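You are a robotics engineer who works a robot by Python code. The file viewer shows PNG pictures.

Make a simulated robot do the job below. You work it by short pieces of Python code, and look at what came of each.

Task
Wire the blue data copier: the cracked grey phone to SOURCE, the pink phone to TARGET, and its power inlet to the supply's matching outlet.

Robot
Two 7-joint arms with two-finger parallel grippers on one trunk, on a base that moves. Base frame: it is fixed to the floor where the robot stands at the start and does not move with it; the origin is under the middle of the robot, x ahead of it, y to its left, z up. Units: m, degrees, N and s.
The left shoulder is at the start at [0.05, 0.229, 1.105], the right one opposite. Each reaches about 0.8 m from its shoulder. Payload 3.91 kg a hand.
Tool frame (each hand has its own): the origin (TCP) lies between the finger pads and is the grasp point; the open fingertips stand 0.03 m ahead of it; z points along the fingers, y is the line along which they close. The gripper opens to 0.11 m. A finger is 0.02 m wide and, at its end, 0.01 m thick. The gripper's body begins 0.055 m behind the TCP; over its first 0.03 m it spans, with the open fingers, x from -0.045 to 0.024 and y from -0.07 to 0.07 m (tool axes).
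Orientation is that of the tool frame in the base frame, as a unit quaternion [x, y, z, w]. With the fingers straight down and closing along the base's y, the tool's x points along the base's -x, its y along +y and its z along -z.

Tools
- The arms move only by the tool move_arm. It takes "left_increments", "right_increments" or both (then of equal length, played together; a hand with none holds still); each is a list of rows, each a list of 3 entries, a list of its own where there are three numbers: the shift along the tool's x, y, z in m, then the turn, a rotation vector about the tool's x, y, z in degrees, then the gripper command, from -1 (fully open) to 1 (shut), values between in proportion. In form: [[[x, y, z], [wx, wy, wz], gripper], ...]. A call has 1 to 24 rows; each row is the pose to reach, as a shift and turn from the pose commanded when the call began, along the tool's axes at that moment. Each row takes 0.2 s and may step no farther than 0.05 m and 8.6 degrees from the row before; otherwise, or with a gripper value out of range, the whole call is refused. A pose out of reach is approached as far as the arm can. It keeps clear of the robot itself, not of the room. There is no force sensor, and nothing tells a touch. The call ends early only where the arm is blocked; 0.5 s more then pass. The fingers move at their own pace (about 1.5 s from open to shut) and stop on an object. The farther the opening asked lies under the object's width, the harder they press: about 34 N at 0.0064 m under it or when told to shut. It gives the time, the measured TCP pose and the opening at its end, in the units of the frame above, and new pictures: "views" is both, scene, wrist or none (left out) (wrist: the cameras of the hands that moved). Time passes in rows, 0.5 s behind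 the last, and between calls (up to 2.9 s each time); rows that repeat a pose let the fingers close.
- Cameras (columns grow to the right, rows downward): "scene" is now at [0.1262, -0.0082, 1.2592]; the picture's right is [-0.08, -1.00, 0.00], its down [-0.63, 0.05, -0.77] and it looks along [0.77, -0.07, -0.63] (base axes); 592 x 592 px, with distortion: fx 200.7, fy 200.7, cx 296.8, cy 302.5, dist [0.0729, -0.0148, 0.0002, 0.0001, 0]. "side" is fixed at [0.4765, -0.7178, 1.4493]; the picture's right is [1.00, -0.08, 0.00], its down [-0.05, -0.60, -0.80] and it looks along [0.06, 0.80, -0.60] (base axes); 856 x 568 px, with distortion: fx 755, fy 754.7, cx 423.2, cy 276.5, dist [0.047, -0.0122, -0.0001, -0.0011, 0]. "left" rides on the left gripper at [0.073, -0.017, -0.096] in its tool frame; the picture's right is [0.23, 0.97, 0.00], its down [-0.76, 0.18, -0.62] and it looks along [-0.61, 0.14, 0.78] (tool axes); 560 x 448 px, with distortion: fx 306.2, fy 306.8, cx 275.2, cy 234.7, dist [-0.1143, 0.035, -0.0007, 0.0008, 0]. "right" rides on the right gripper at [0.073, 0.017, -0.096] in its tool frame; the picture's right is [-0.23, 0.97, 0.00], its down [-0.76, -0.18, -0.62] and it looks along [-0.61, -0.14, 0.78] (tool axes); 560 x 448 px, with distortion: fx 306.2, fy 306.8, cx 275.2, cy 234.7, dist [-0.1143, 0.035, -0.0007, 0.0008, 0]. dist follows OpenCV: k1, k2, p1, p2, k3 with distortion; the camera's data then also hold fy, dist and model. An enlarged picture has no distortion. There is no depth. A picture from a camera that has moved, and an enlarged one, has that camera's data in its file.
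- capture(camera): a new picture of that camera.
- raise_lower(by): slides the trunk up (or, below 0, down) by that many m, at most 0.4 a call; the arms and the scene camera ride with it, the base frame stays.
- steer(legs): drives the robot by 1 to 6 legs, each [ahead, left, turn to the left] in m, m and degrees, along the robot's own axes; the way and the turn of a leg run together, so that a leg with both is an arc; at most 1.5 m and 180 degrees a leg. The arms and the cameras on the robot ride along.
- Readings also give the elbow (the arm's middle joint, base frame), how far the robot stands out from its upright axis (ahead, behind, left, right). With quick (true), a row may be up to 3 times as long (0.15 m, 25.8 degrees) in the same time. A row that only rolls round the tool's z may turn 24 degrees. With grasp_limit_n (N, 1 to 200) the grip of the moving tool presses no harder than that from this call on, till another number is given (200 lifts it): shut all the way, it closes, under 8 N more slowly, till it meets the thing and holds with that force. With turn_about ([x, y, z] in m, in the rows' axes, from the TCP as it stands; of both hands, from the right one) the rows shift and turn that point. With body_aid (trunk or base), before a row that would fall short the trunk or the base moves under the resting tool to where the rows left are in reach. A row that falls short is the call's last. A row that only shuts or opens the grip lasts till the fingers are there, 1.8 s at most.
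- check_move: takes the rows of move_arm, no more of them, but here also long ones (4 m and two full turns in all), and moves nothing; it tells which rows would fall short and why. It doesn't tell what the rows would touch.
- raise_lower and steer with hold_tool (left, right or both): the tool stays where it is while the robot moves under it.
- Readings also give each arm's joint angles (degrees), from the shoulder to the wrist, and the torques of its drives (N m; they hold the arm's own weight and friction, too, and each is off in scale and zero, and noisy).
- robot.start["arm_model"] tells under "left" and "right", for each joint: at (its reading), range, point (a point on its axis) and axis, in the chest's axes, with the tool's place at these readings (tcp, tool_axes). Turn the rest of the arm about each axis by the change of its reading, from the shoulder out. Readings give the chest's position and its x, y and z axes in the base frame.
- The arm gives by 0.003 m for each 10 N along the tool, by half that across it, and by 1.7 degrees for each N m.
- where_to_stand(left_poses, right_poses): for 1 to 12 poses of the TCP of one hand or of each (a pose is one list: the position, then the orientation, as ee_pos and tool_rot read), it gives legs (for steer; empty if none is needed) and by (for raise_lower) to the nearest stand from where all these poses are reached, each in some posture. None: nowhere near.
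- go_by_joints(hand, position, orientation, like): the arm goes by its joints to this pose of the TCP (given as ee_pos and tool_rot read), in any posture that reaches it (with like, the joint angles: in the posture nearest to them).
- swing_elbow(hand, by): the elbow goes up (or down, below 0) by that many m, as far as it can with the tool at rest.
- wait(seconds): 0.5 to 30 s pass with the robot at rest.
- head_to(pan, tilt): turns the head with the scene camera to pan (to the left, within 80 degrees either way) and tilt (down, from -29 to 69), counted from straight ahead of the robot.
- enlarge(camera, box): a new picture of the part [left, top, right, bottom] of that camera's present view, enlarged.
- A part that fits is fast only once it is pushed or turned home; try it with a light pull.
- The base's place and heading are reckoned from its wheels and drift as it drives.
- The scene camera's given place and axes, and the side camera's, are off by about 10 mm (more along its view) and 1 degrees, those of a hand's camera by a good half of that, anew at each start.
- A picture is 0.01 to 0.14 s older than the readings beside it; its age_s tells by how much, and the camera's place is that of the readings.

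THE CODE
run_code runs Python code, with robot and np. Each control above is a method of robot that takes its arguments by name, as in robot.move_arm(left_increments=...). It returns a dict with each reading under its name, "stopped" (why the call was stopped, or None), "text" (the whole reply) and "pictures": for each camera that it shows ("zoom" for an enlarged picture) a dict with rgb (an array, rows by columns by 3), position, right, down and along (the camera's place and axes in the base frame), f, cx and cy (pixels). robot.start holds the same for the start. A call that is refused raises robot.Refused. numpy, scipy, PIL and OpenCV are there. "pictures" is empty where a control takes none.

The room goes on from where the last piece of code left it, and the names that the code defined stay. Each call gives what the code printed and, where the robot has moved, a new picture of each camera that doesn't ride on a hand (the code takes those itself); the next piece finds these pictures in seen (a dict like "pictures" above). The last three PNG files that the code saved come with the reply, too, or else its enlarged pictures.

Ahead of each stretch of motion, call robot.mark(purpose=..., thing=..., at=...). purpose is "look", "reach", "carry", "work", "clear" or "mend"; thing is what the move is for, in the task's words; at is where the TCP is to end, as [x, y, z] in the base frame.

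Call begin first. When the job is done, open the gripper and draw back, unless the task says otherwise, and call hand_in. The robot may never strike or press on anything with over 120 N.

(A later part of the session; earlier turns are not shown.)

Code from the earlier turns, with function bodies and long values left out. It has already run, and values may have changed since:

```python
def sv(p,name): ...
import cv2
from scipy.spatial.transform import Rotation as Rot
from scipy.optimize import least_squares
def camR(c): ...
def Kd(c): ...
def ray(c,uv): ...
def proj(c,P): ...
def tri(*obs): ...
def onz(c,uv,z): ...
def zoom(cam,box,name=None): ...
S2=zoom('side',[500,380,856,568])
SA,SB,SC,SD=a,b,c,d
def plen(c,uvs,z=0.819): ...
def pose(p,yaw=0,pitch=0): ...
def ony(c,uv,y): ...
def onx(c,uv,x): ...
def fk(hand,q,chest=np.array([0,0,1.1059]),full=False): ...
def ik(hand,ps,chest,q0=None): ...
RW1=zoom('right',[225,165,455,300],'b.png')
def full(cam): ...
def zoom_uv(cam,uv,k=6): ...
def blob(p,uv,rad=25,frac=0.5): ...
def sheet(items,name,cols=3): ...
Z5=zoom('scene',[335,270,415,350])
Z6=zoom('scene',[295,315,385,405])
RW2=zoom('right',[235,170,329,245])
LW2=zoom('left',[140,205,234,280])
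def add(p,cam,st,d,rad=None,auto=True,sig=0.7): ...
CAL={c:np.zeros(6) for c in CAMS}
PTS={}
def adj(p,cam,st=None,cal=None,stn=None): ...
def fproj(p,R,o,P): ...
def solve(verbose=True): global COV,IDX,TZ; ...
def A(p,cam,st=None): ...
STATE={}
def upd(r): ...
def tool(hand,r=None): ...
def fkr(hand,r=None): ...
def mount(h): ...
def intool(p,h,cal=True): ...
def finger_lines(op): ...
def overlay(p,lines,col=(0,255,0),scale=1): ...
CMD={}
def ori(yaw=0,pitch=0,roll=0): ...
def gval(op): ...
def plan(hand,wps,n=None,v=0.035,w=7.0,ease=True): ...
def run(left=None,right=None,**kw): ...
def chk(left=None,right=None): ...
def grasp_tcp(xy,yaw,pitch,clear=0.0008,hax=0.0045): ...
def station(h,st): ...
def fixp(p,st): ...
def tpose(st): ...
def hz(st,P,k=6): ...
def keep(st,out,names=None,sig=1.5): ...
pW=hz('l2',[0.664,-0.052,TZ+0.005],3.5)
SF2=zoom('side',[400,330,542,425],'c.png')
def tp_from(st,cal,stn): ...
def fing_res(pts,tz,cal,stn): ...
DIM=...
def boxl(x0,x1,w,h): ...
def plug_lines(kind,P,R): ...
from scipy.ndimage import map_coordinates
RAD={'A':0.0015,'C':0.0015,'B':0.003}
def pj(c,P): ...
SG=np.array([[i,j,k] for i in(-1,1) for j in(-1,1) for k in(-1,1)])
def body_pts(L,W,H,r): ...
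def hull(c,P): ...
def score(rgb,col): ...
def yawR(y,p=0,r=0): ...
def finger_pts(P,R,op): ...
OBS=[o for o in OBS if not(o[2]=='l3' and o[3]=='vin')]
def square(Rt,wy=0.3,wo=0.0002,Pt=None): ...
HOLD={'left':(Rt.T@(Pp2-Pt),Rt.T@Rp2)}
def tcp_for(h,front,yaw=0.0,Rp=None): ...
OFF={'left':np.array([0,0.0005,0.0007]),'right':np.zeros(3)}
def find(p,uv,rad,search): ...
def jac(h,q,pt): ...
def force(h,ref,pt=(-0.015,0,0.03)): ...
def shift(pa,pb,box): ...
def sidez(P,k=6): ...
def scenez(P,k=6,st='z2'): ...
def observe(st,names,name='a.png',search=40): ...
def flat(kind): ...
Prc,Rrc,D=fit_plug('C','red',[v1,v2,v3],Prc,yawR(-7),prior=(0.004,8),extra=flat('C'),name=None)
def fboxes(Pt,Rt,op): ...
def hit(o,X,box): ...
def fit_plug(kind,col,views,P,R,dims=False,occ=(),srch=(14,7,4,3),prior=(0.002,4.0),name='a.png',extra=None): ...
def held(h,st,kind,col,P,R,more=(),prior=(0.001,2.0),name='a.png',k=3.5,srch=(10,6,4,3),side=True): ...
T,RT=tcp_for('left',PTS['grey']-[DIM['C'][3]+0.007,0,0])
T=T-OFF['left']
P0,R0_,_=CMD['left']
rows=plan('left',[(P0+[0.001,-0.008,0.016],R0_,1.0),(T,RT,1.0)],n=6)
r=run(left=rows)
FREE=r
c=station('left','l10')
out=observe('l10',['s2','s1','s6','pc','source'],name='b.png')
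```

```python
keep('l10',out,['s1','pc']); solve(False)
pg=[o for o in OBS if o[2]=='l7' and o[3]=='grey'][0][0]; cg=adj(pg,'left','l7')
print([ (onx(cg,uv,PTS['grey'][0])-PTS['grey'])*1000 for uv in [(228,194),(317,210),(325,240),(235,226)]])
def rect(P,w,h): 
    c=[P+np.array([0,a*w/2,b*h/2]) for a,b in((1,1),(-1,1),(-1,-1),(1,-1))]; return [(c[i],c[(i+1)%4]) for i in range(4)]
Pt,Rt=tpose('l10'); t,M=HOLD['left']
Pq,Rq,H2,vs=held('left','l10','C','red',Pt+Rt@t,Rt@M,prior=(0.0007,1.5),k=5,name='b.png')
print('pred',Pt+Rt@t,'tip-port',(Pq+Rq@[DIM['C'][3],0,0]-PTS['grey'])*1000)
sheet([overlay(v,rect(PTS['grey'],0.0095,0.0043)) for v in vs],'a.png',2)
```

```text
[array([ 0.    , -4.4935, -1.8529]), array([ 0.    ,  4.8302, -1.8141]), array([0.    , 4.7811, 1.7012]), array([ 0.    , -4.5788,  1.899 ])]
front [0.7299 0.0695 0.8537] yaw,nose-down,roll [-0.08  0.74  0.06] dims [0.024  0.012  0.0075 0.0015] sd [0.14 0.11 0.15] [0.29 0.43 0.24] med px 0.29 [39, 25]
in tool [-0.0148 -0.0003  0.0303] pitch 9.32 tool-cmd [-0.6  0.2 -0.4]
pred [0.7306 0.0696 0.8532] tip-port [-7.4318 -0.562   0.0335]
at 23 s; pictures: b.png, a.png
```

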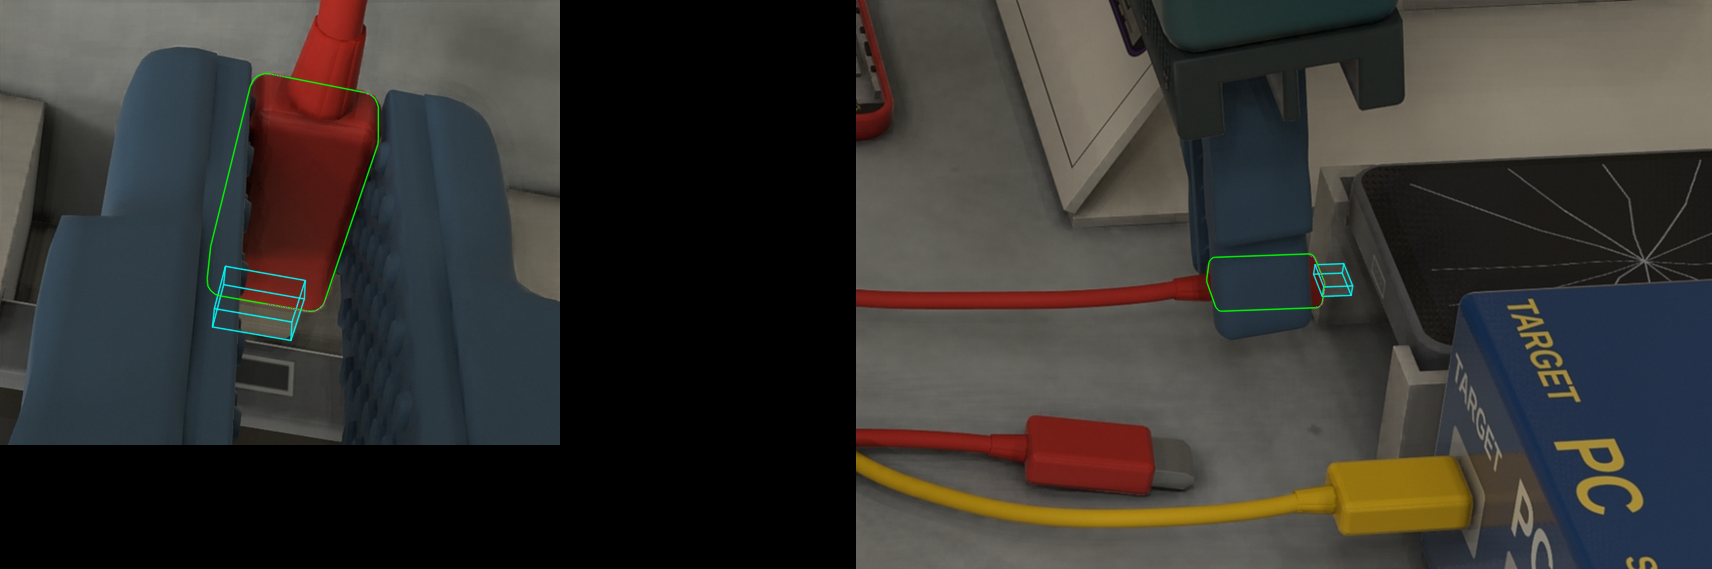

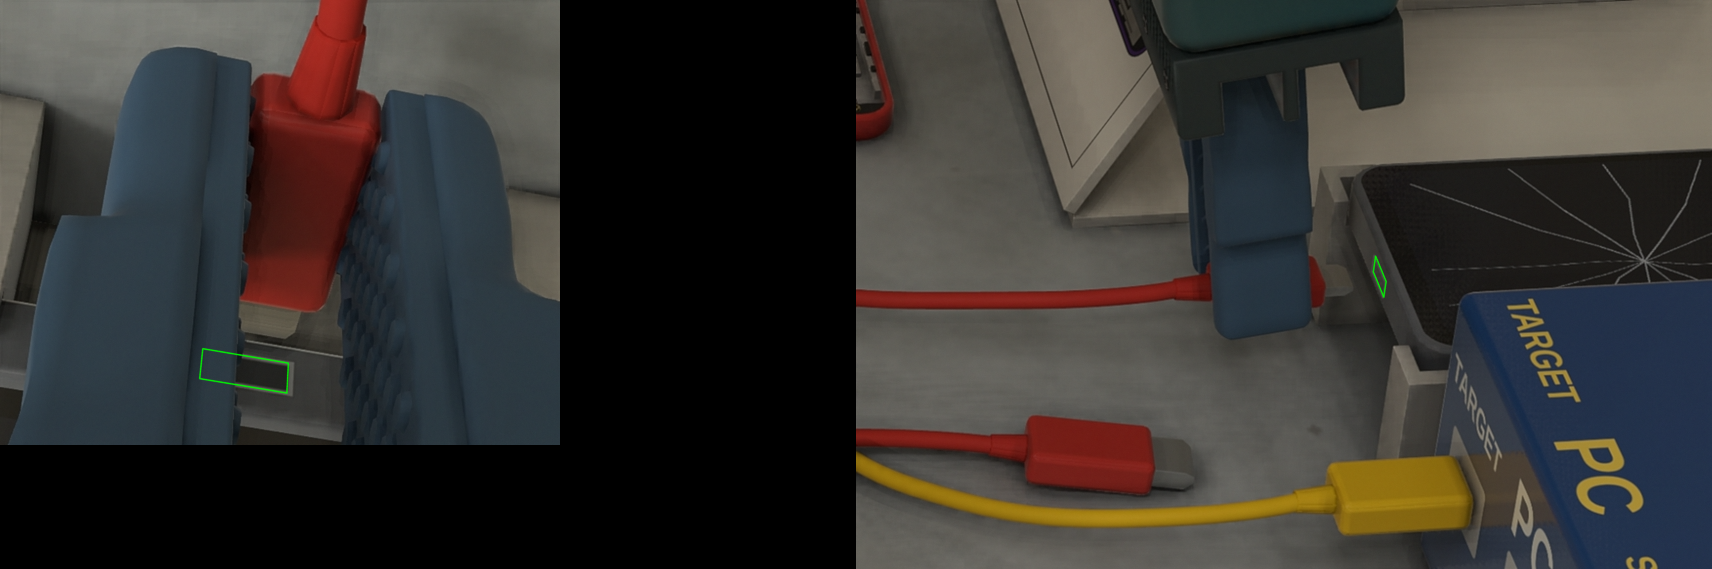

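```python
HOLD['left']=H2
P0,R0_,_=CMD['left']; PRE=P0.copy()
a=P0+[0.005,0.0006,0.0003]; b=P0+[0.0185,0.0006,0.0003]
box=[505,240,647,335]; pb=zoom('side',box)
robot.mark(purpose='work',thing="push the red USB-C plug into the grey phone",at=list(map(float,b)))
r=run(left=plan('left',[(a,R0_,1.0),(b,R0_,1.0)],n=7)); print('F',force('left',FREE))
c=station('left','l11')
p1=hz('l11',PTS['grey']-[0.008,0,0],4); p2=zoom('side',box)
print('phone shift',shift(pb,p2,(560,150,800,280)))
sheet([p1,p2],'b.png',2)
```

```text
left cmd [0.7299 0.0701 0.8822] err mm [-5.7 -0.8 -1.3] deg [ 0.11  0.83 -0.25] open 0.0113 
  q [88.4, 11.5, -94.8, 57.3, 85.9, -79.8, 46.3] tau [19.78, 0.52, 5.75, -2.19, -1.76, 1.96, -0.04] elbow [0.4784, 0.2711, 1.0976]
F [12.4 -1.3 -1.7]
l11 read-cmd [-5.7 -0.8 -1.3] fk-cmd [-6.8 -1.  -1.8] cam-cmd [-5.4  1.2  0.5] rot [ 0.13  0.78 -0.18]
phone shift (array([0.9238, 0.0172], dtype=float32), 0.9988859990154884)
at 25 s; pictures: scene, side, b.png
```

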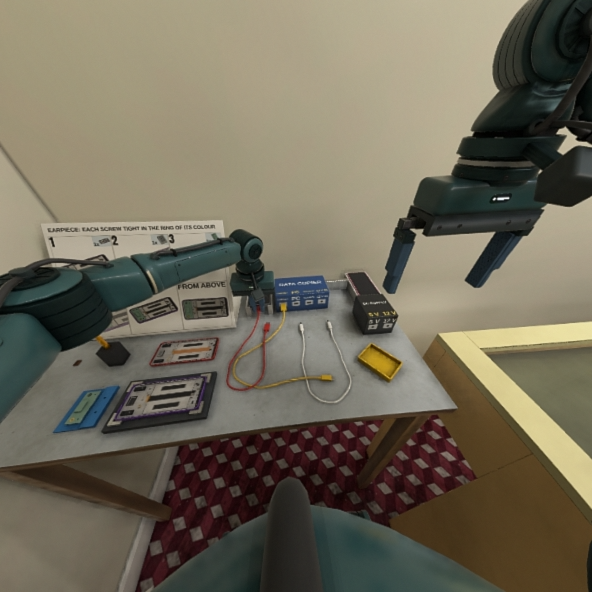

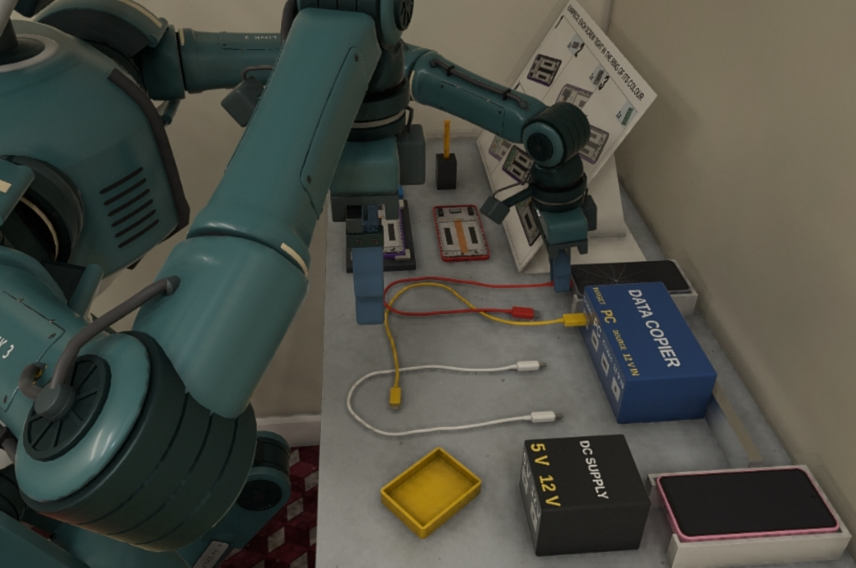

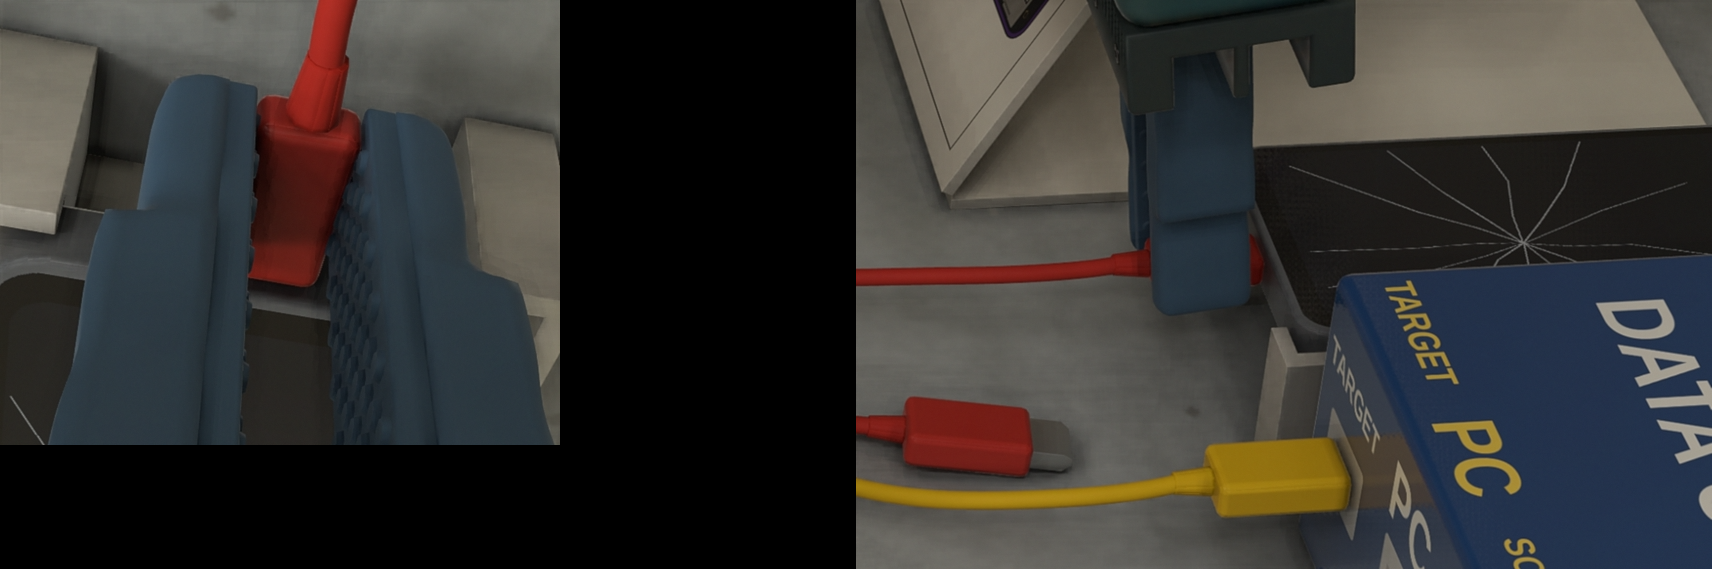

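```python
def gapfit(kind,col,port,dx=0.0,yaw=0.0,extra_views=()):
    v=sidez(port-[0.008,0,0]); h=HAND; Pt,Rt=tool(h)
    Pq,Rq,_=fit_plug(kind,col,[v]+list(extra_views),port+[dx,0,0],yawR(yaw),occ=fboxes(Pt,Rt,STATE[h+'_opening']) if HELD else (),prior=(0.002,0.7),srch=(8,5,3),name=None,extra=lambda P,R,D:[(P[1]-port[1])/0.0003,(P[2]-port[2])/0.0003])
    return round((Pq[0]-port[0])*1000,2)
HAND='left'; HELD=True
print('front-port mm',gapfit('C','red',PTS['grey']))
P0,R0_,_=CMD['left']
r=run(left=plan('left',[(P0+[0.003,0,0.0002],R0_,1.0)],n=2)); print('F',force('left',FREE))
p3=zoom('side',box); print('front-port mm',gapfit('C','red',PTS['grey']),'phone',shift(pb,p3,(560,150,800,280)),'plug',shift(p2,p3,(240,240,290,290)))
```

```text
front [0.7437 0.0701 0.8537] yaw,nose-down,roll [-0.    0.04 -0.01] dims [0.024  0.012  0.0075 0.0015] sd [0.14 0.29 0.26] [0.7  0.69 0.65] med px 0.2 [24]
front-port mm -0.16
left cmd [0.7329 0.0701 0.8824] err mm [-8.5 -0.8 -1.4] deg [ 0.09  1.17 -0.03] open 0.0113 
  q [88.4, 11.1, -94.7, 56.5, 86.1, -80.0, 45.9] tau [20.53, 1.35, 5.97, -3.72, -2.62, 2.95, -0.09] elbow [0.4791, 0.2675, 1.0953]
F [18.8 -1.6 -2.9]
front [0.7438 0.0701 0.8537] yaw,nose-down,roll [-0.    0.05 -0.  ] dims [0.024  0.012  0.0075 0.0015] sd [0.14 0.29 0.26] [0.7  0.69 0.64] med px 0.24 [24]
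front-port mm -0.06 phone (array([0.9346, 0.0149], dtype=float32), 0.9987274800785829) plug (array([ 0.4581, -0.2248], dtype=float32), 0.9685051061783995)
at 25 s; pictures: scene, side, 187_zoom.png, 189_zoom.png, 190_zoom.png
```

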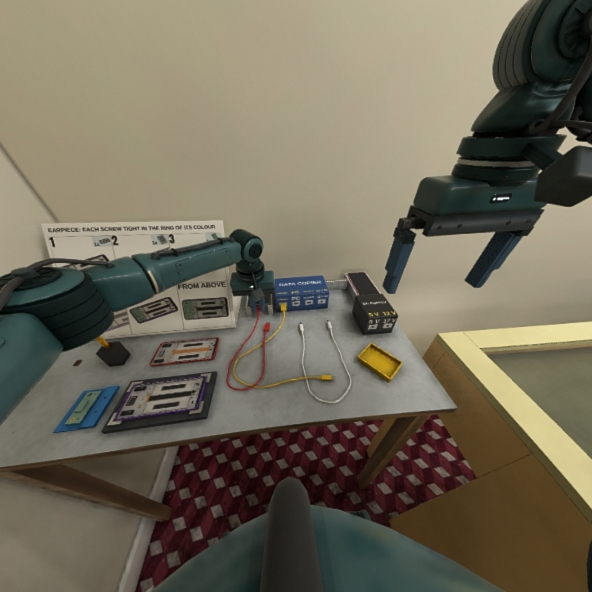

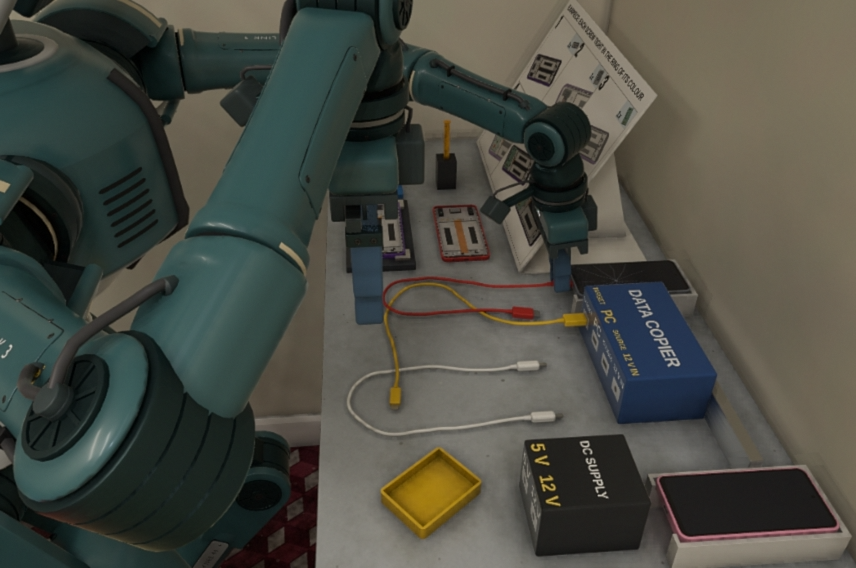

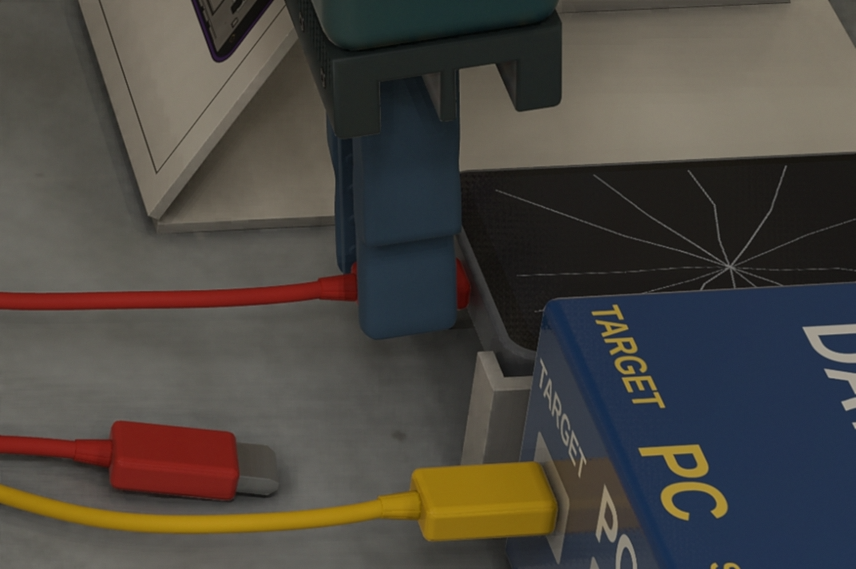

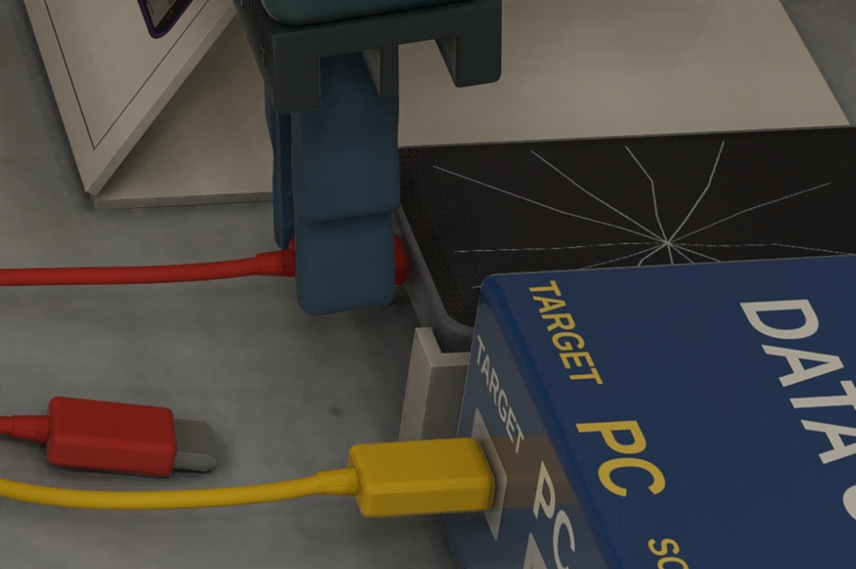

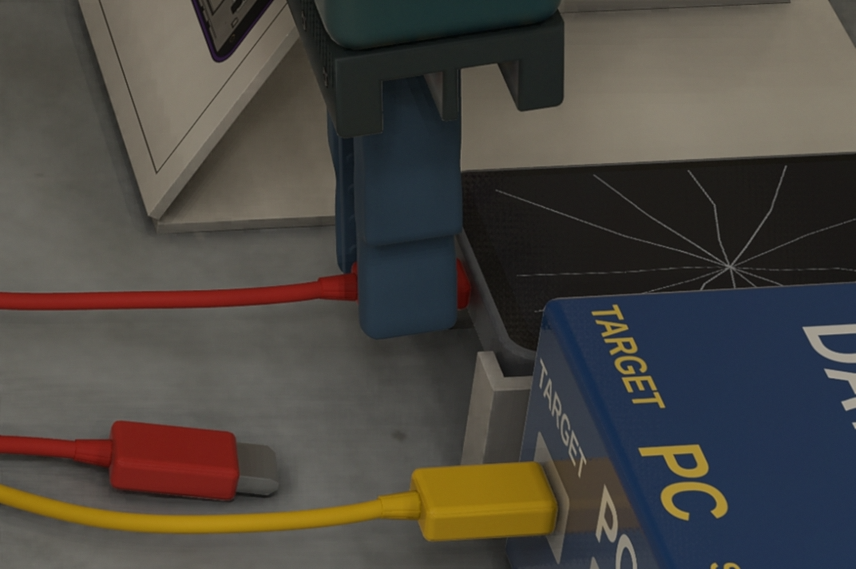

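```python
P0,R0_,_=CMD['left']; T=np.array([0.7233,P0[1],P0[2]-0.0003])
robot.mark(purpose='work',thing="light pull on the red plug in the grey phone",at=list(map(float,T)))
r=run(left=plan('left',[(T,R0_,1.0)],n=3)); print('F',force('left',FREE))
p4=zoom('side',box); print('front-port mm',gapfit('C','red',PTS['grey']),'phone',shift(pb,p4,(560,150,800,280)),'plug',shift(p2,p4,(240,240,290,290)))
# look at the white plugs for the right hand
print(STATE['right_ee_pos'],CMD['right'][0])
w1=sidez([0.665,-0.053,TZ+0.006]); w2=sidez([0.665,-0.137,TZ+0.006])
sheet([p4,w1],'a.png',2)
```

```text
left cmd [0.7233 0.0701 0.8821] err mm [-0.5  0.2 -1. ] deg [-0.02 -0.1  -0.15] open 0.0113 
  q [88.2, 12.4, -95.3, 59.4, 85.0, -78.4, 47.9] tau [17.32, 0.07, 4.83, 0.54, 0.04, -0.13, 0.04] elbow [0.4778, 0.2753, 1.098]
F [-0.6  0.2 -0.7]
front [0.7435 0.07   0.8536] yaw,nose-down,roll [ 0.06  0.05 -0.12] dims [0.024  0.012  0.0075 0.0015] sd [0.14 0.26 0.23] [0.72 0.64 0.66] med px 0.25 [27]
front-port mm -0.4 phone (array([-0.0782,  0.1959], dtype=float32), 0.9850042138094408) plug (array([-1.0583,  2.112 ], dtype=float32), 0.9934365388164006)
[0.4756, -0.2162, 1.1185] [ 0.4761 -0.2166  1.1176]
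at 26 s; pictures: scene, side, a.png
```

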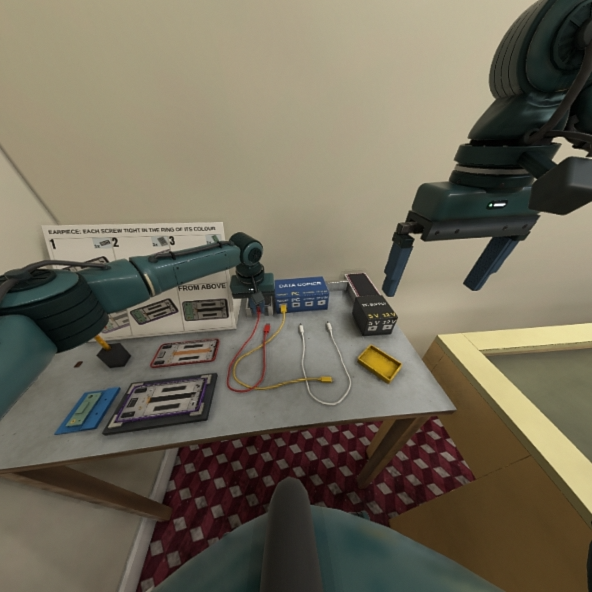

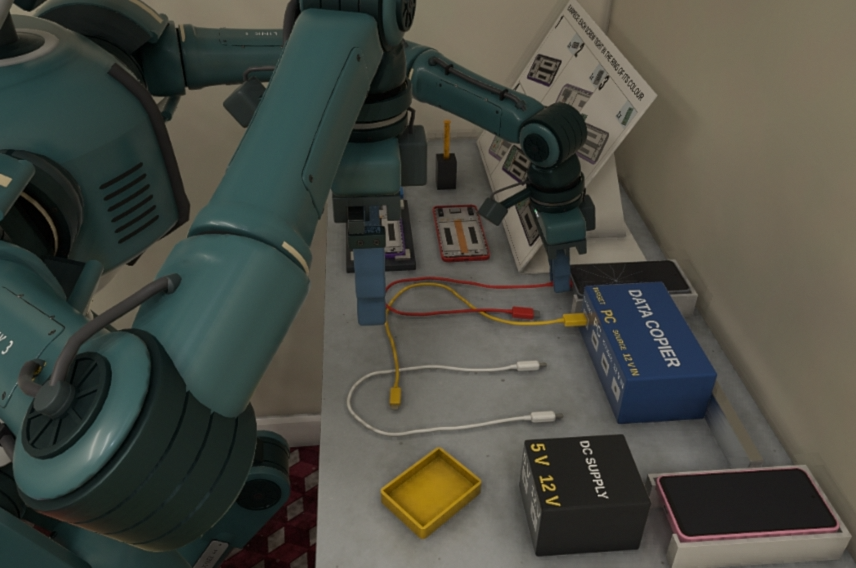

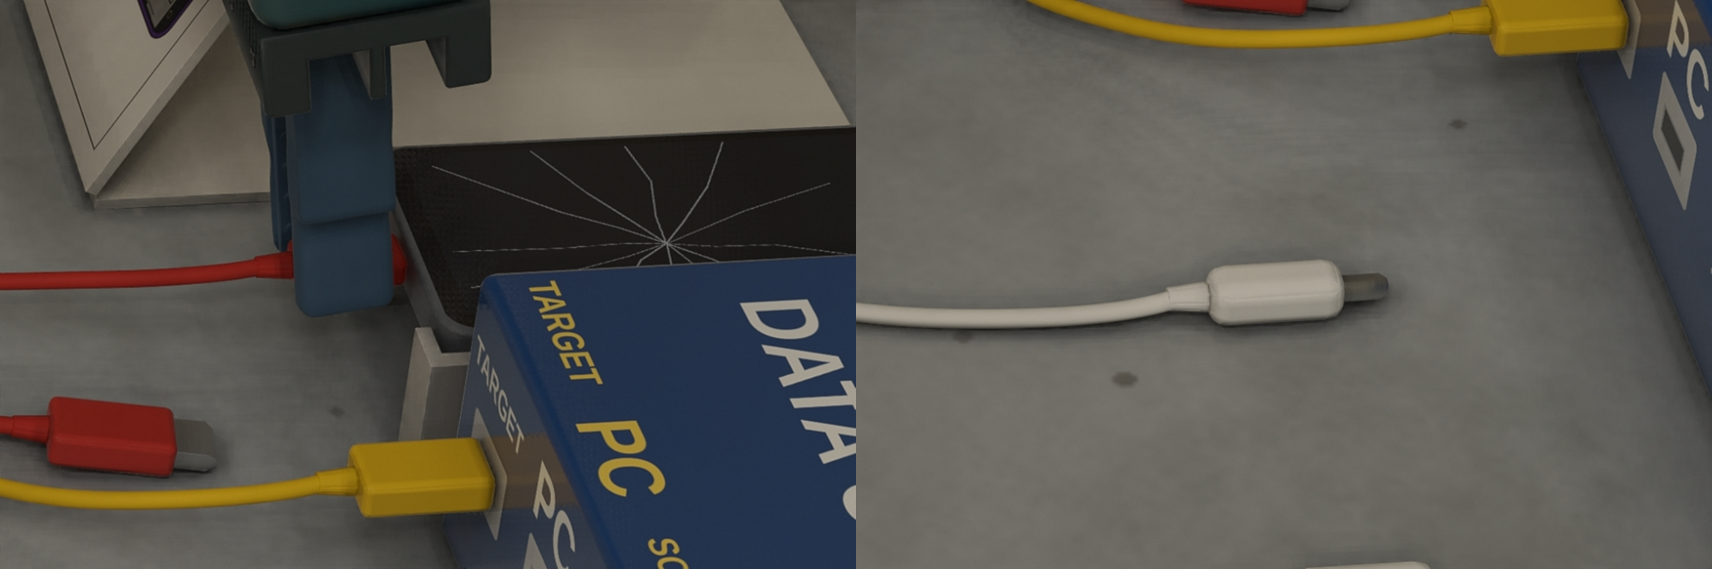

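```python
P0,R0_,_=CMD['left']
r=run(left=plan('left',[(P0-[0.0016,0,0],R0_,1.0)],n=1)); print('F',force('left',FREE))
p4=zoom('side',box); print('front-port mm',gapfit('C','red',PTS['grey']),'phone',shift(pb,p4,(560,150,800,280)),'plug',shift(p2,p4,(240,240,290,290)))
Pw1,Rw1,D=fit_plug('B','white',[w1,adj(pW,'left','l2'),adj(Z6,'scene','z1')],[0.678,-0.053,TZ+0.006],yawR(0),dims=True,extra=lambda P,R,D:[(D[1]-D[2])/0.0001],name='a.png')
```

```text
left cmd [0.7217 0.0701 0.8821] err mm [ 0.7  0.2 -1.1] deg [-0.14 -0.55 -0.04] open 0.0113 
  q [88.3, 12.7, -95.4, 60.2, 84.7, -78.2, 48.5] tau [17.13, -1.26, 4.81, 1.56, 0.85, -0.98, 0.05] elbow [0.4751, 0.2777, 1.097]
F [-6.5  0.5  1.3]
front [0.743  0.07   0.8536] yaw,nose-down,roll [ 0.08  0.06 -0.16] dims [0.024  0.012  0.0075 0.0015] sd [0.13 0.26 0.23] [0.74 0.68 0.64] med px 0.21 [28]
front-port mm -0.86 phone (array([-1.849 ,  0.0381], dtype=float32), 0.9977984727569701) plug (array([-3.0071,  2.4366], dtype=float32), 0.9611469127867791)
front [ 0.6767 -0.0539  0.8256] yaw,nose-down,roll [1.04 0.08 6.4 ] dims [0.0279 0.0105 0.0105 0.0037] sd [0.32 0.13 0.21] [3.54 0.54 0.41] med px 0.33 [112, 145, 42]
at 27 s; pictures: scene, side
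```

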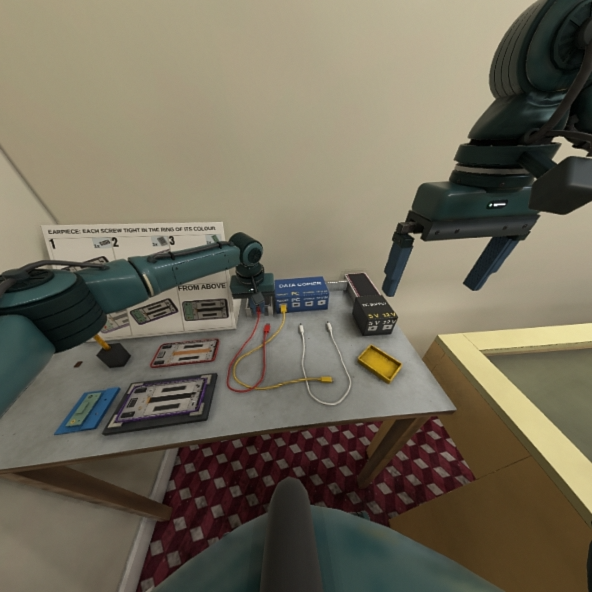

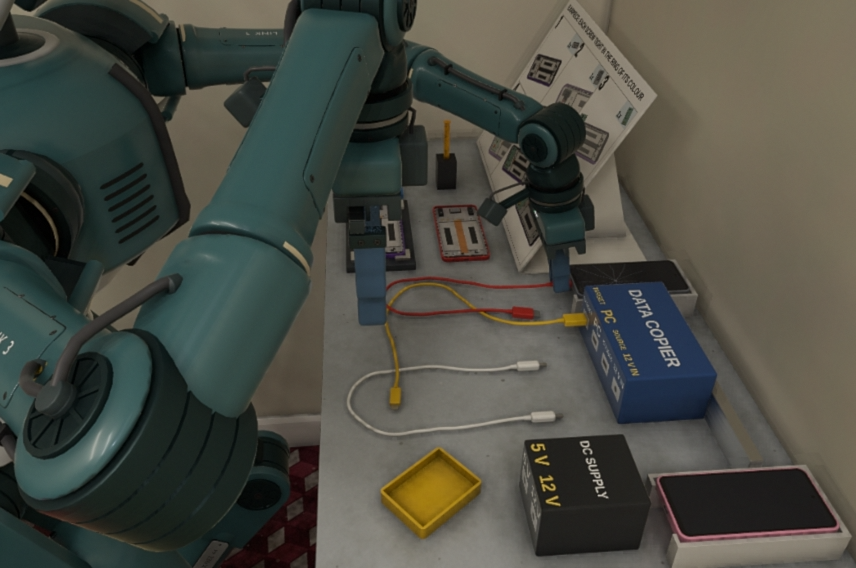

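```python
DIM['B']=[0.028,0.0105,0.0105,0.0095,0.0055,0.0055]; RAD['B']=0.0037
aSC=adj(SC,'side','s'); aS2=adj(S2,'side','s'); aZ5=adj(Z5,'scene','z1'); aR2=adj(RW2,'right','r1'); aR1=adj(RW1,'right','r1')
zp=PTS['grey'][2]
print('pink port',onz(aSC,(280,239),zp), 'sup',PTS['sup5'],PTS['sup12'])
vg=sidez(PTS['grey'])
print('grey post top',tri((adj(SA,'side','s'),(638,265)),(adj(LW2,'left','l1'),(326,237))))
for z in(0.856,0.858):
  for k,uv in {'cr FL':(177,31),'cr FLin':(203,96),'cr FRin':(322,385),'cr FR':(353,462)}.items(): print(k,onz(aSC,uv,z))
print('FL bottom',onz(aSC,(192,231),TZ),'sup BR bottom',onz(aSC,(120,474),TZ),'sup FR bottom',onz(aS2,(88,538),TZ))
for k,o in {'sup top FL':((aZ5,(251,353)),(aS2,(61,259)),(aR2,(366,183))),'sup top FR':((aZ5,(470,337)),(aS2,(106,428)),(aR2,(6,256))),'sup top BR':((aZ5,(353,172)),(aS2,(364,409)),(aR1,(70,296))),'sup top BL':((aZ5,(162,185)),(aS2,(302,243)),(aR1,(199,275)))}.items(): print(k,tri(*o)[0])
# finger thickness from the side picture
aF=adj(SF2,'side','s'); Pt,Rt=tpose('l2')
def onplane(c,uv,P,n):
    o,v=ray(c,uv); return o+v*((P-o)@n)/(v@n)
for uv in [(235,128),(250,130),(252,240),(308,263),(596,128),(574,131),(571,240)]: print(uv,Rt.T@(onplane(aF,uv,Pt+Rt@[-0.0105,0,0],Rt[:,0])-Pt))
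```

```text
pink port [ 0.744  -0.2887  0.8536] sup [ 0.6185 -0.2452  0.8537] [ 0.6185 -0.287   0.8538]
grey post top (array([0.7392, 0.0296, 0.8576]), [0.0003450467418076767, 0.00034504674180737757])
cr FL [ 0.7401 -0.2492  0.856 ]
cr FLin [ 0.74   -0.2624  0.856 ]
cr FRin [ 0.7401 -0.3169  0.856 ]
cr FR [ 0.7401 -0.3303  0.856 ]
cr FL [ 0.7392 -0.2508  0.858 ]
cr FLin [ 0.7391 -0.264   0.858 ]
cr FRin [ 0.7392 -0.3182  0.858 ]
cr FR [ 0.7392 -0.3316  0.858 ]
FL bottom [ 0.7452 -0.2617  0.8198] sup BR bottom [ 0.7186 -0.3058  0.8198] sup FR bottom [ 0.6205 -0.3058  0.8198]
sup top FL [ 0.6197 -0.2255  0.8884]
sup top FR [ 0.6201 -0.3067  0.8881]
sup top BR [ 0.7167 -0.3069  0.8888]
sup top BL [ 0.7179 -0.2254  0.8885]
(235, 128) [-0.0105 -0.0331  0.0004]
(250, 130) [-0.0105 -0.0304  0.0008]
(252, 240) [-0.0105 -0.0297  0.0246]
(308, 263) [-0.0105 -0.0192  0.0296]
(596, 128) [-0.0105  0.0326  0.0003]
(574, 131) [-0.0105  0.0287  0.001 ]
(571, 240) [-0.0105  0.0292  0.0245]
at 27 s; pictures: 202_zoom.png
```

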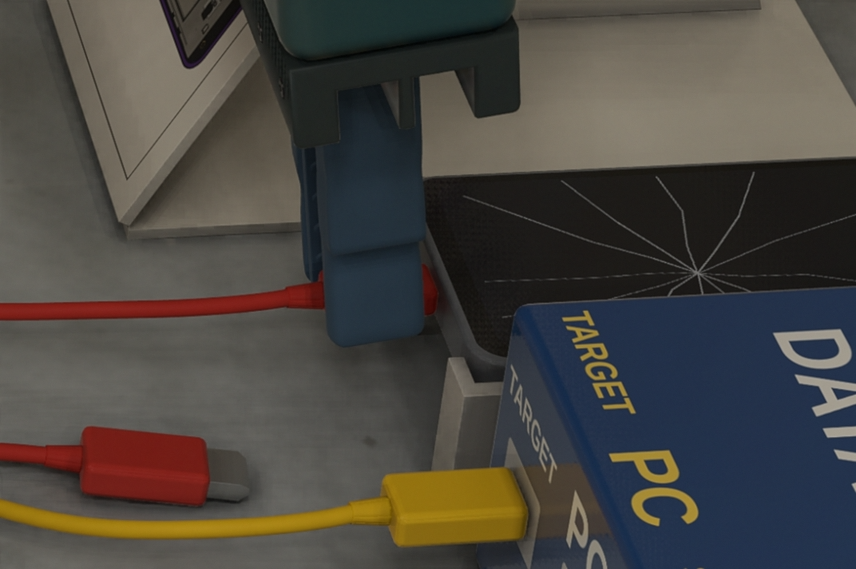

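```python
P0,R0_,_=CMD['left']
LR=np.array([0.60,0.20,1.03])
robot.mark(purpose='clear',thing="red plug in the grey phone",at=list(map(float,LR)))
rel=list(map(float,R0_.inv().apply([0.003,0,0])))
r=run(left=[[rel,[0,0,0],1.0],[rel,[0,0,0],gval(0.022)]])
P0,R0_,_=CMD['left']
lrows=plan('left',[(P0+[-0.008,0,0.022],R0_,gval(0.022)),(P0+[-0.045,0.012,0.07],ori(-12,14),gval(0.05)),(LR,ori(-55,30),-1.0)],n=15)
RS=ori(0,8); GS=np.array([0.6685-0.003,-0.2661,0.887])
rrows=plan('right',[(GS+[-0.012,0,0.065],RS,-1.0),(GS,RS,-1.0)],n=15)
chk(left=lrows,right=rrows)
robot.mark(purpose='reach',thing="supply, which blocks the pink phone's port",at=list(map(float,GS)))
r=run(left=lrows,right=rrows)
c=station('right','r2'); cl=station('left','l12'); sheet([cl,c],'a.png',2)
```

```text
left cmd [0.7247 0.0701 0.8821] err mm [-0.7 -1.  -0. ] deg [-0.03  0.13 -0.04] open 0.0223 
  q [88.2, 12.3, -95.1, 59.2, 85.2, -78.7, 47.6] tau [17.1, -0.22, 5.15, -0.33, -0.1, -0.03, -0.02] elbow [0.4746, 0.2733, 1.0986]
every row is in reach
left cmd [0.6  0.2  1.03] err mm [-0.2  0.4 -0.4] deg [ 0.08 -0.21  0.07] open 0.1095 
  q [94.2, 60.6, -80.1, 109.3, 99.1, -72.2, -5.4] tau [10.99, -1.02, 5.79, -0.37, -0.04, 0.38, 0.07] elbow [0.34, 0.4874, 1.1304]
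right cmd [ 0.6655 -0.2661  0.887 ] err mm [ 0.7  0.4 -0.5] deg [-0.12  0.32  0.11] open 0.1103 
  q [86.4, 46.5, -91.6, 86.1, -97.2, 79.9, -139.8] tau [10.2, 0.45, 6.19, 1.14, -0.02, -0.06, -0.07] elbow [0.3969, -0.4373, 1.0997]
r2 read-cmd [ 0.7  0.4 -0.5] fk-cmd [ 0.4  0.3 -1.4] cam-cmd [ 0.9  0.4 -2. ] rot [-0.13  0.33  0.1 ]
l12 read-cmd [-0.2  0.4 -0.4] fk-cmd [-0.3  1.  -1.3] cam-cmd [-0.2  0.7  1.1] rot [ 0.06 -0.17  0.15]
at 31 s; pictures: scene, side, a.png
```

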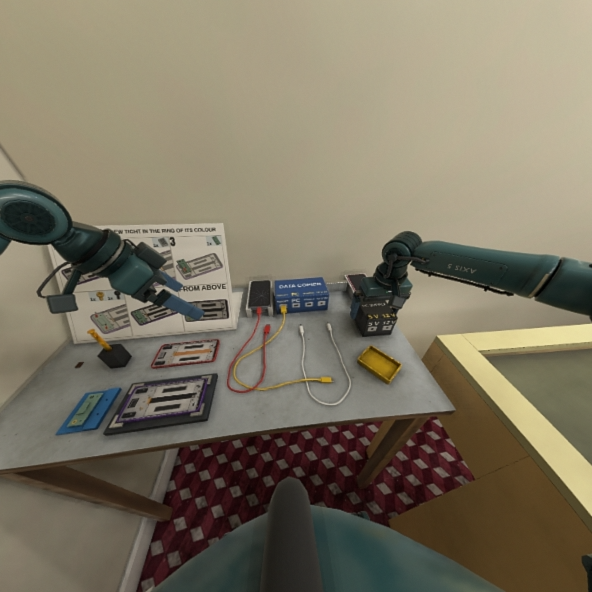

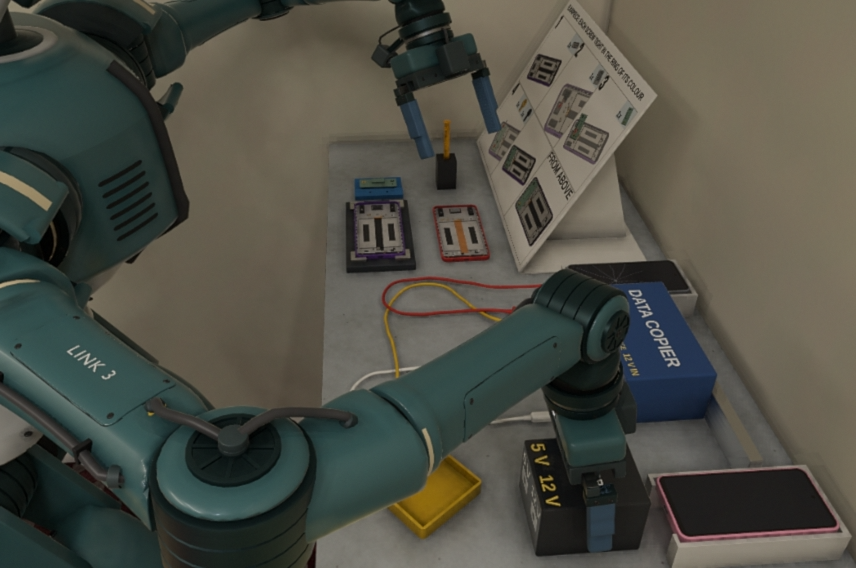

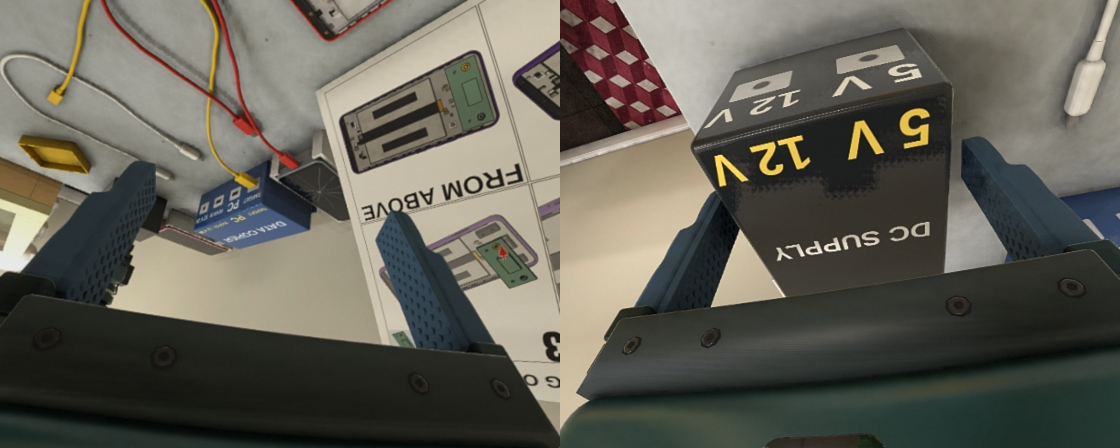

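```python
o1=observe('r2',['sup5','sup12','s5'],name='a.png',search=50)
o2=observe('l12',['pc','source','vin','s1','s3','s6','s2','s4','s5'],name='b.png',search=12)
```

```text
sup5 pred-found mm [5.03 6.77] 23035
sup12 pred-found mm [1.52 6.88] 20109
s5 not in view
pc pred-found mm [-0.38  0.41] 596
source pred-found mm [-0.78  0.32] 489
vin pred-found mm [-0.92  0.14] 179
s1 pred-found mm [-0.56  0.14] 77
s3 pred-found mm [-1.25  0.24] 150
s6 pred-found mm [-0.14 -0.35] 971
s2 pred-found mm [-0.65  0.14] 99
s4 pred-found mm [-1.49 -0.82] 497
s5 pred-found mm [-1.64  0.18] 52
at 31 s; pictures: a.png, b.png
```

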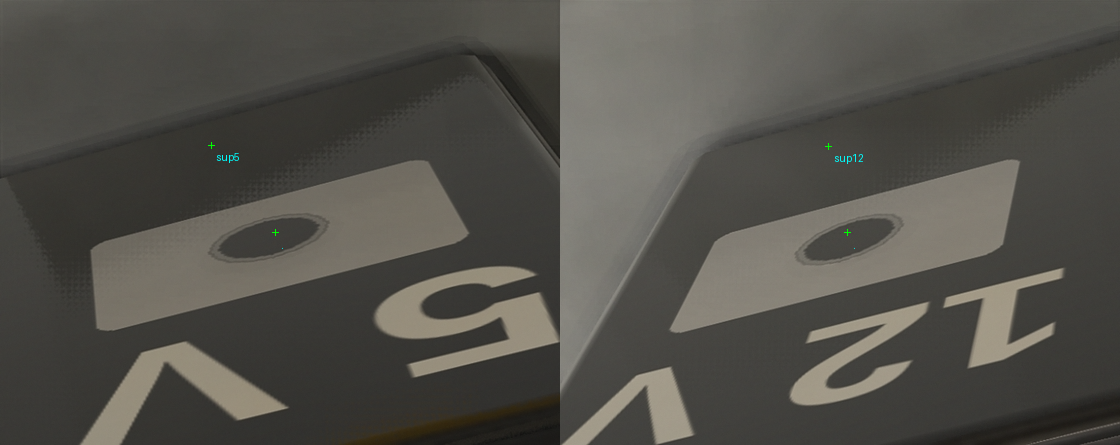

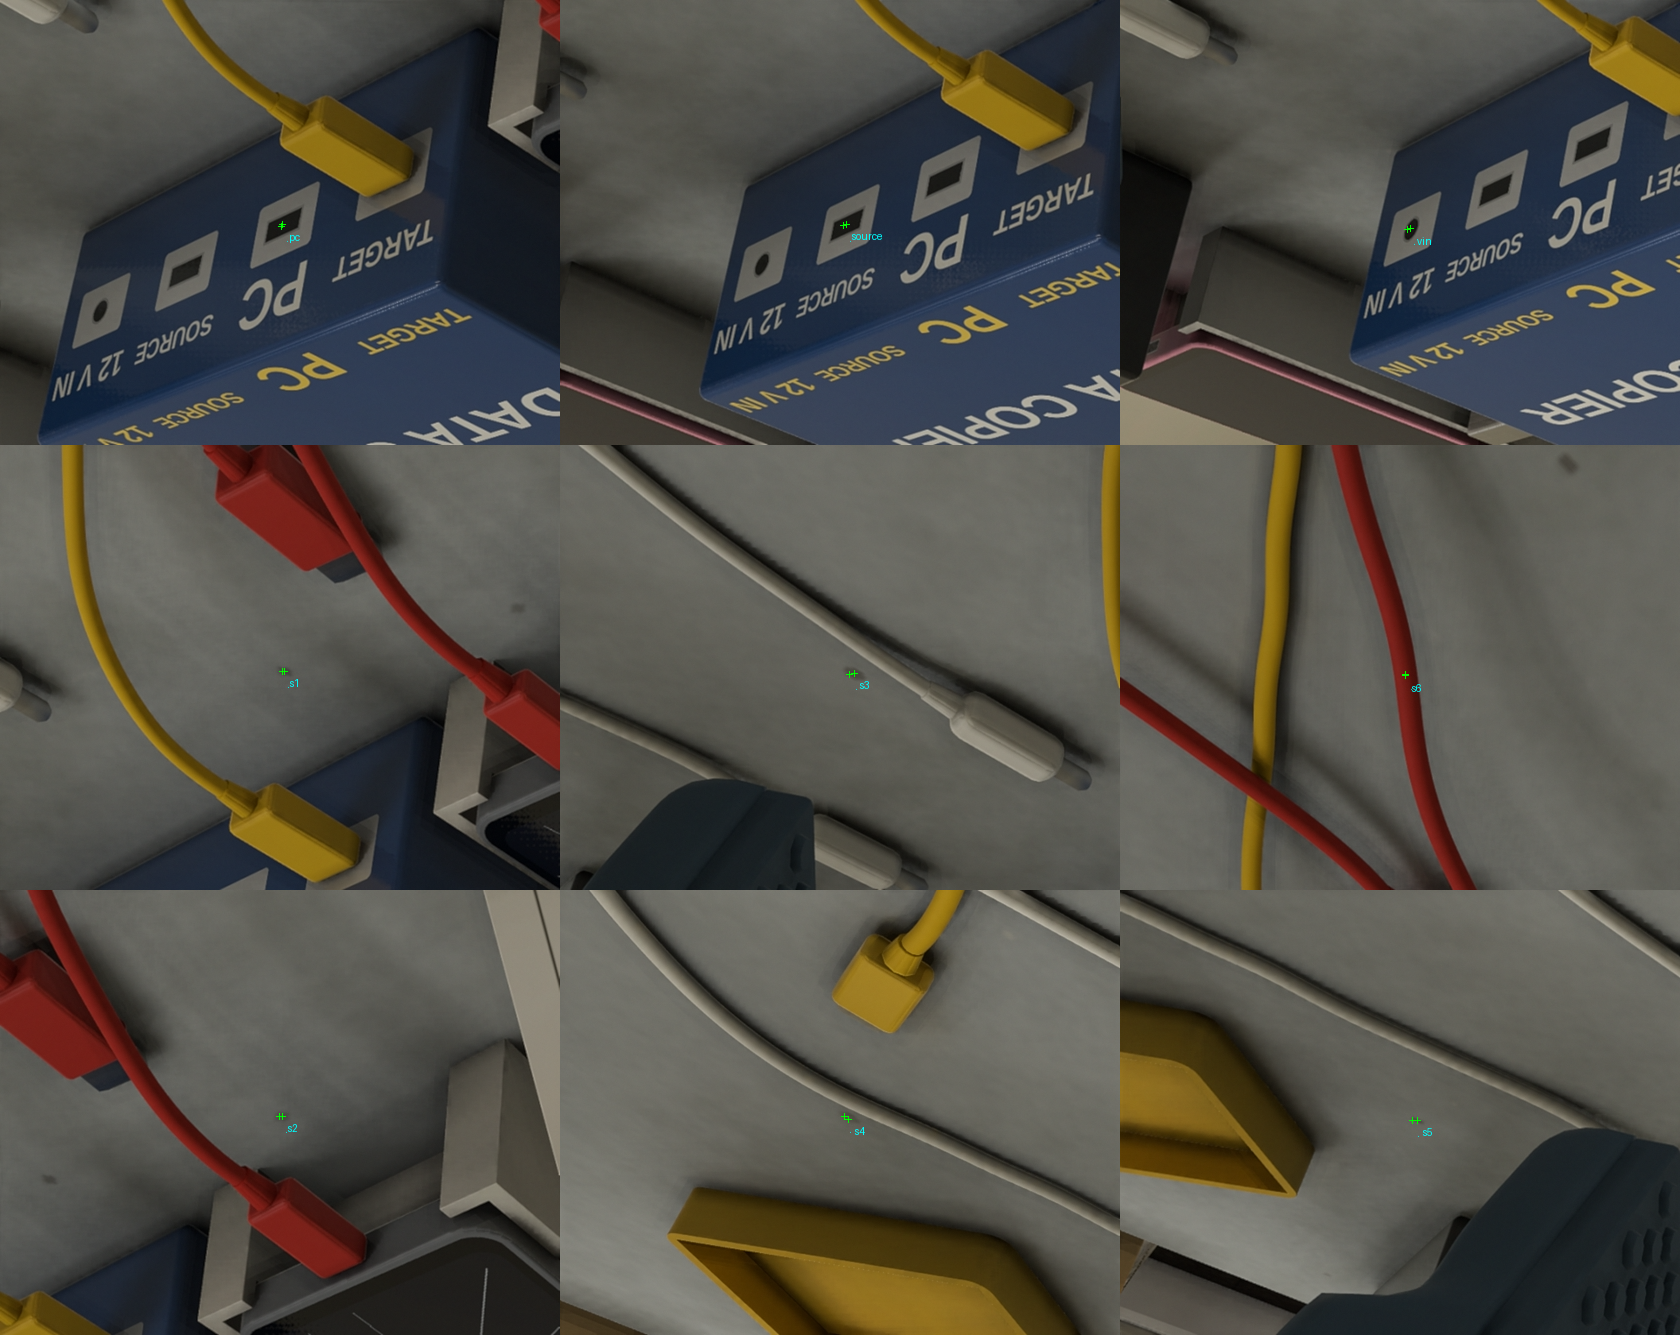

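```python
OBS.append((o1['sup5'][0],'right','r2','sup5',np.array([269.,238.]),1.5)); OBS.append((o1['sup12'][0],'right','r2','sup12',np.array([289.3,239.]),1.5))
keep('l12',o2,['pc','source','vin','s1','s2','s3','s5'],sig=1.0); solve(False)
SUP0=(PTS['sup5']+PTS['sup12'])/2; print('supply front centre at start',SUP0,TZ,CAL['right'][:3]*1000)
Pt,Rt=tpose('r2'); print(Pt,Pt-CMD['right'][0])
print('pink',tri((adj(o2['vin'][0],'left','l12'),(33,348)),(adj(SC,'side','s'),(280,239))))
FREE_R=dict(STATE)
P0,R0_,_=CMD['right']
dy=SUP0[1]-Pt[1]; print('dy',dy)
sh=list(map(float,R0_.inv().apply([0,dy,0])))
r=run(right=[[sh,[0,0,0],gval(0.1)],[sh,[0,0,0],1.0]])
print(force('right',FREE_R,(0,0,0.01)))
P0,R0_,_=CMD['right']
T=P0+[0.019,0.044,0]
robot.mark(purpose='carry',thing="supply, out of the pink port's way",at=list(map(float,T)))
rows=plan('right',[(P0+[0.0005,0.002,0.006],R0_,1.0),(T+[-0.001,-0.002,0.006],R0_,1.0),(T,R0_,1.0)],n=8)
r=run(right=rows); print(force('right',FREE_R,(0,0,0.01)))
v=zoom('side',[500,400,750,566],'a.png'); c=station('right','r3'); sv(c,'b.png')
```

```text
supply front centre at start [ 0.6187 -0.2663  0.8536] 0.8196980123480071 [-3.9507  2.0891 -1.0945]
[ 0.666  -0.2656  0.886 ] [ 0.0005  0.0005 -0.001 ]
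pink (array([ 0.7444, -0.2888,  0.8537]), [0.00030015258030351714, 0.0003001525803035251])
dy -0.0006370915325895621
right cmd [ 0.6655 -0.2667  0.887 ] err mm [ 0.7  0.6 -0.5] deg [-0.11  0.32 -0.01] open 0.084 
  q [87.0, 46.6, -92.4, 86.1, -96.8, 79.5, -139.7] tau [9.82, -0.15, 6.12, 0.98, -0.02, -0.07, -0.1] elbow [0.3949, -0.4427, 1.1023]
[ 0.2  0.2 -0.7]
right cmd [ 0.6845 -0.2227  0.887 ] err mm [-0.1  0.5  0.6] deg [0.23 0.2  0.02] open 0.084 
  q [86.9, 39.1, -91.8, 81.4, -97.0, 79.8, -137.0] tau [13.35, 0.23, 8.83, 1.13, -0.25, -0.3, -0.07] elbow [0.4222, -0.4083, 1.1017]
[0.7 0.1 6.8]
r3 read-cmd [-0.1  0.5  0.6] fk-cmd [-1.3  1.   1.6] cam-cmd [-0.2 -0.3 -1.1] rot [ 0.31  0.07 -0.  ]
at 35 s; pictures: scene, side, a.png, b.png
```

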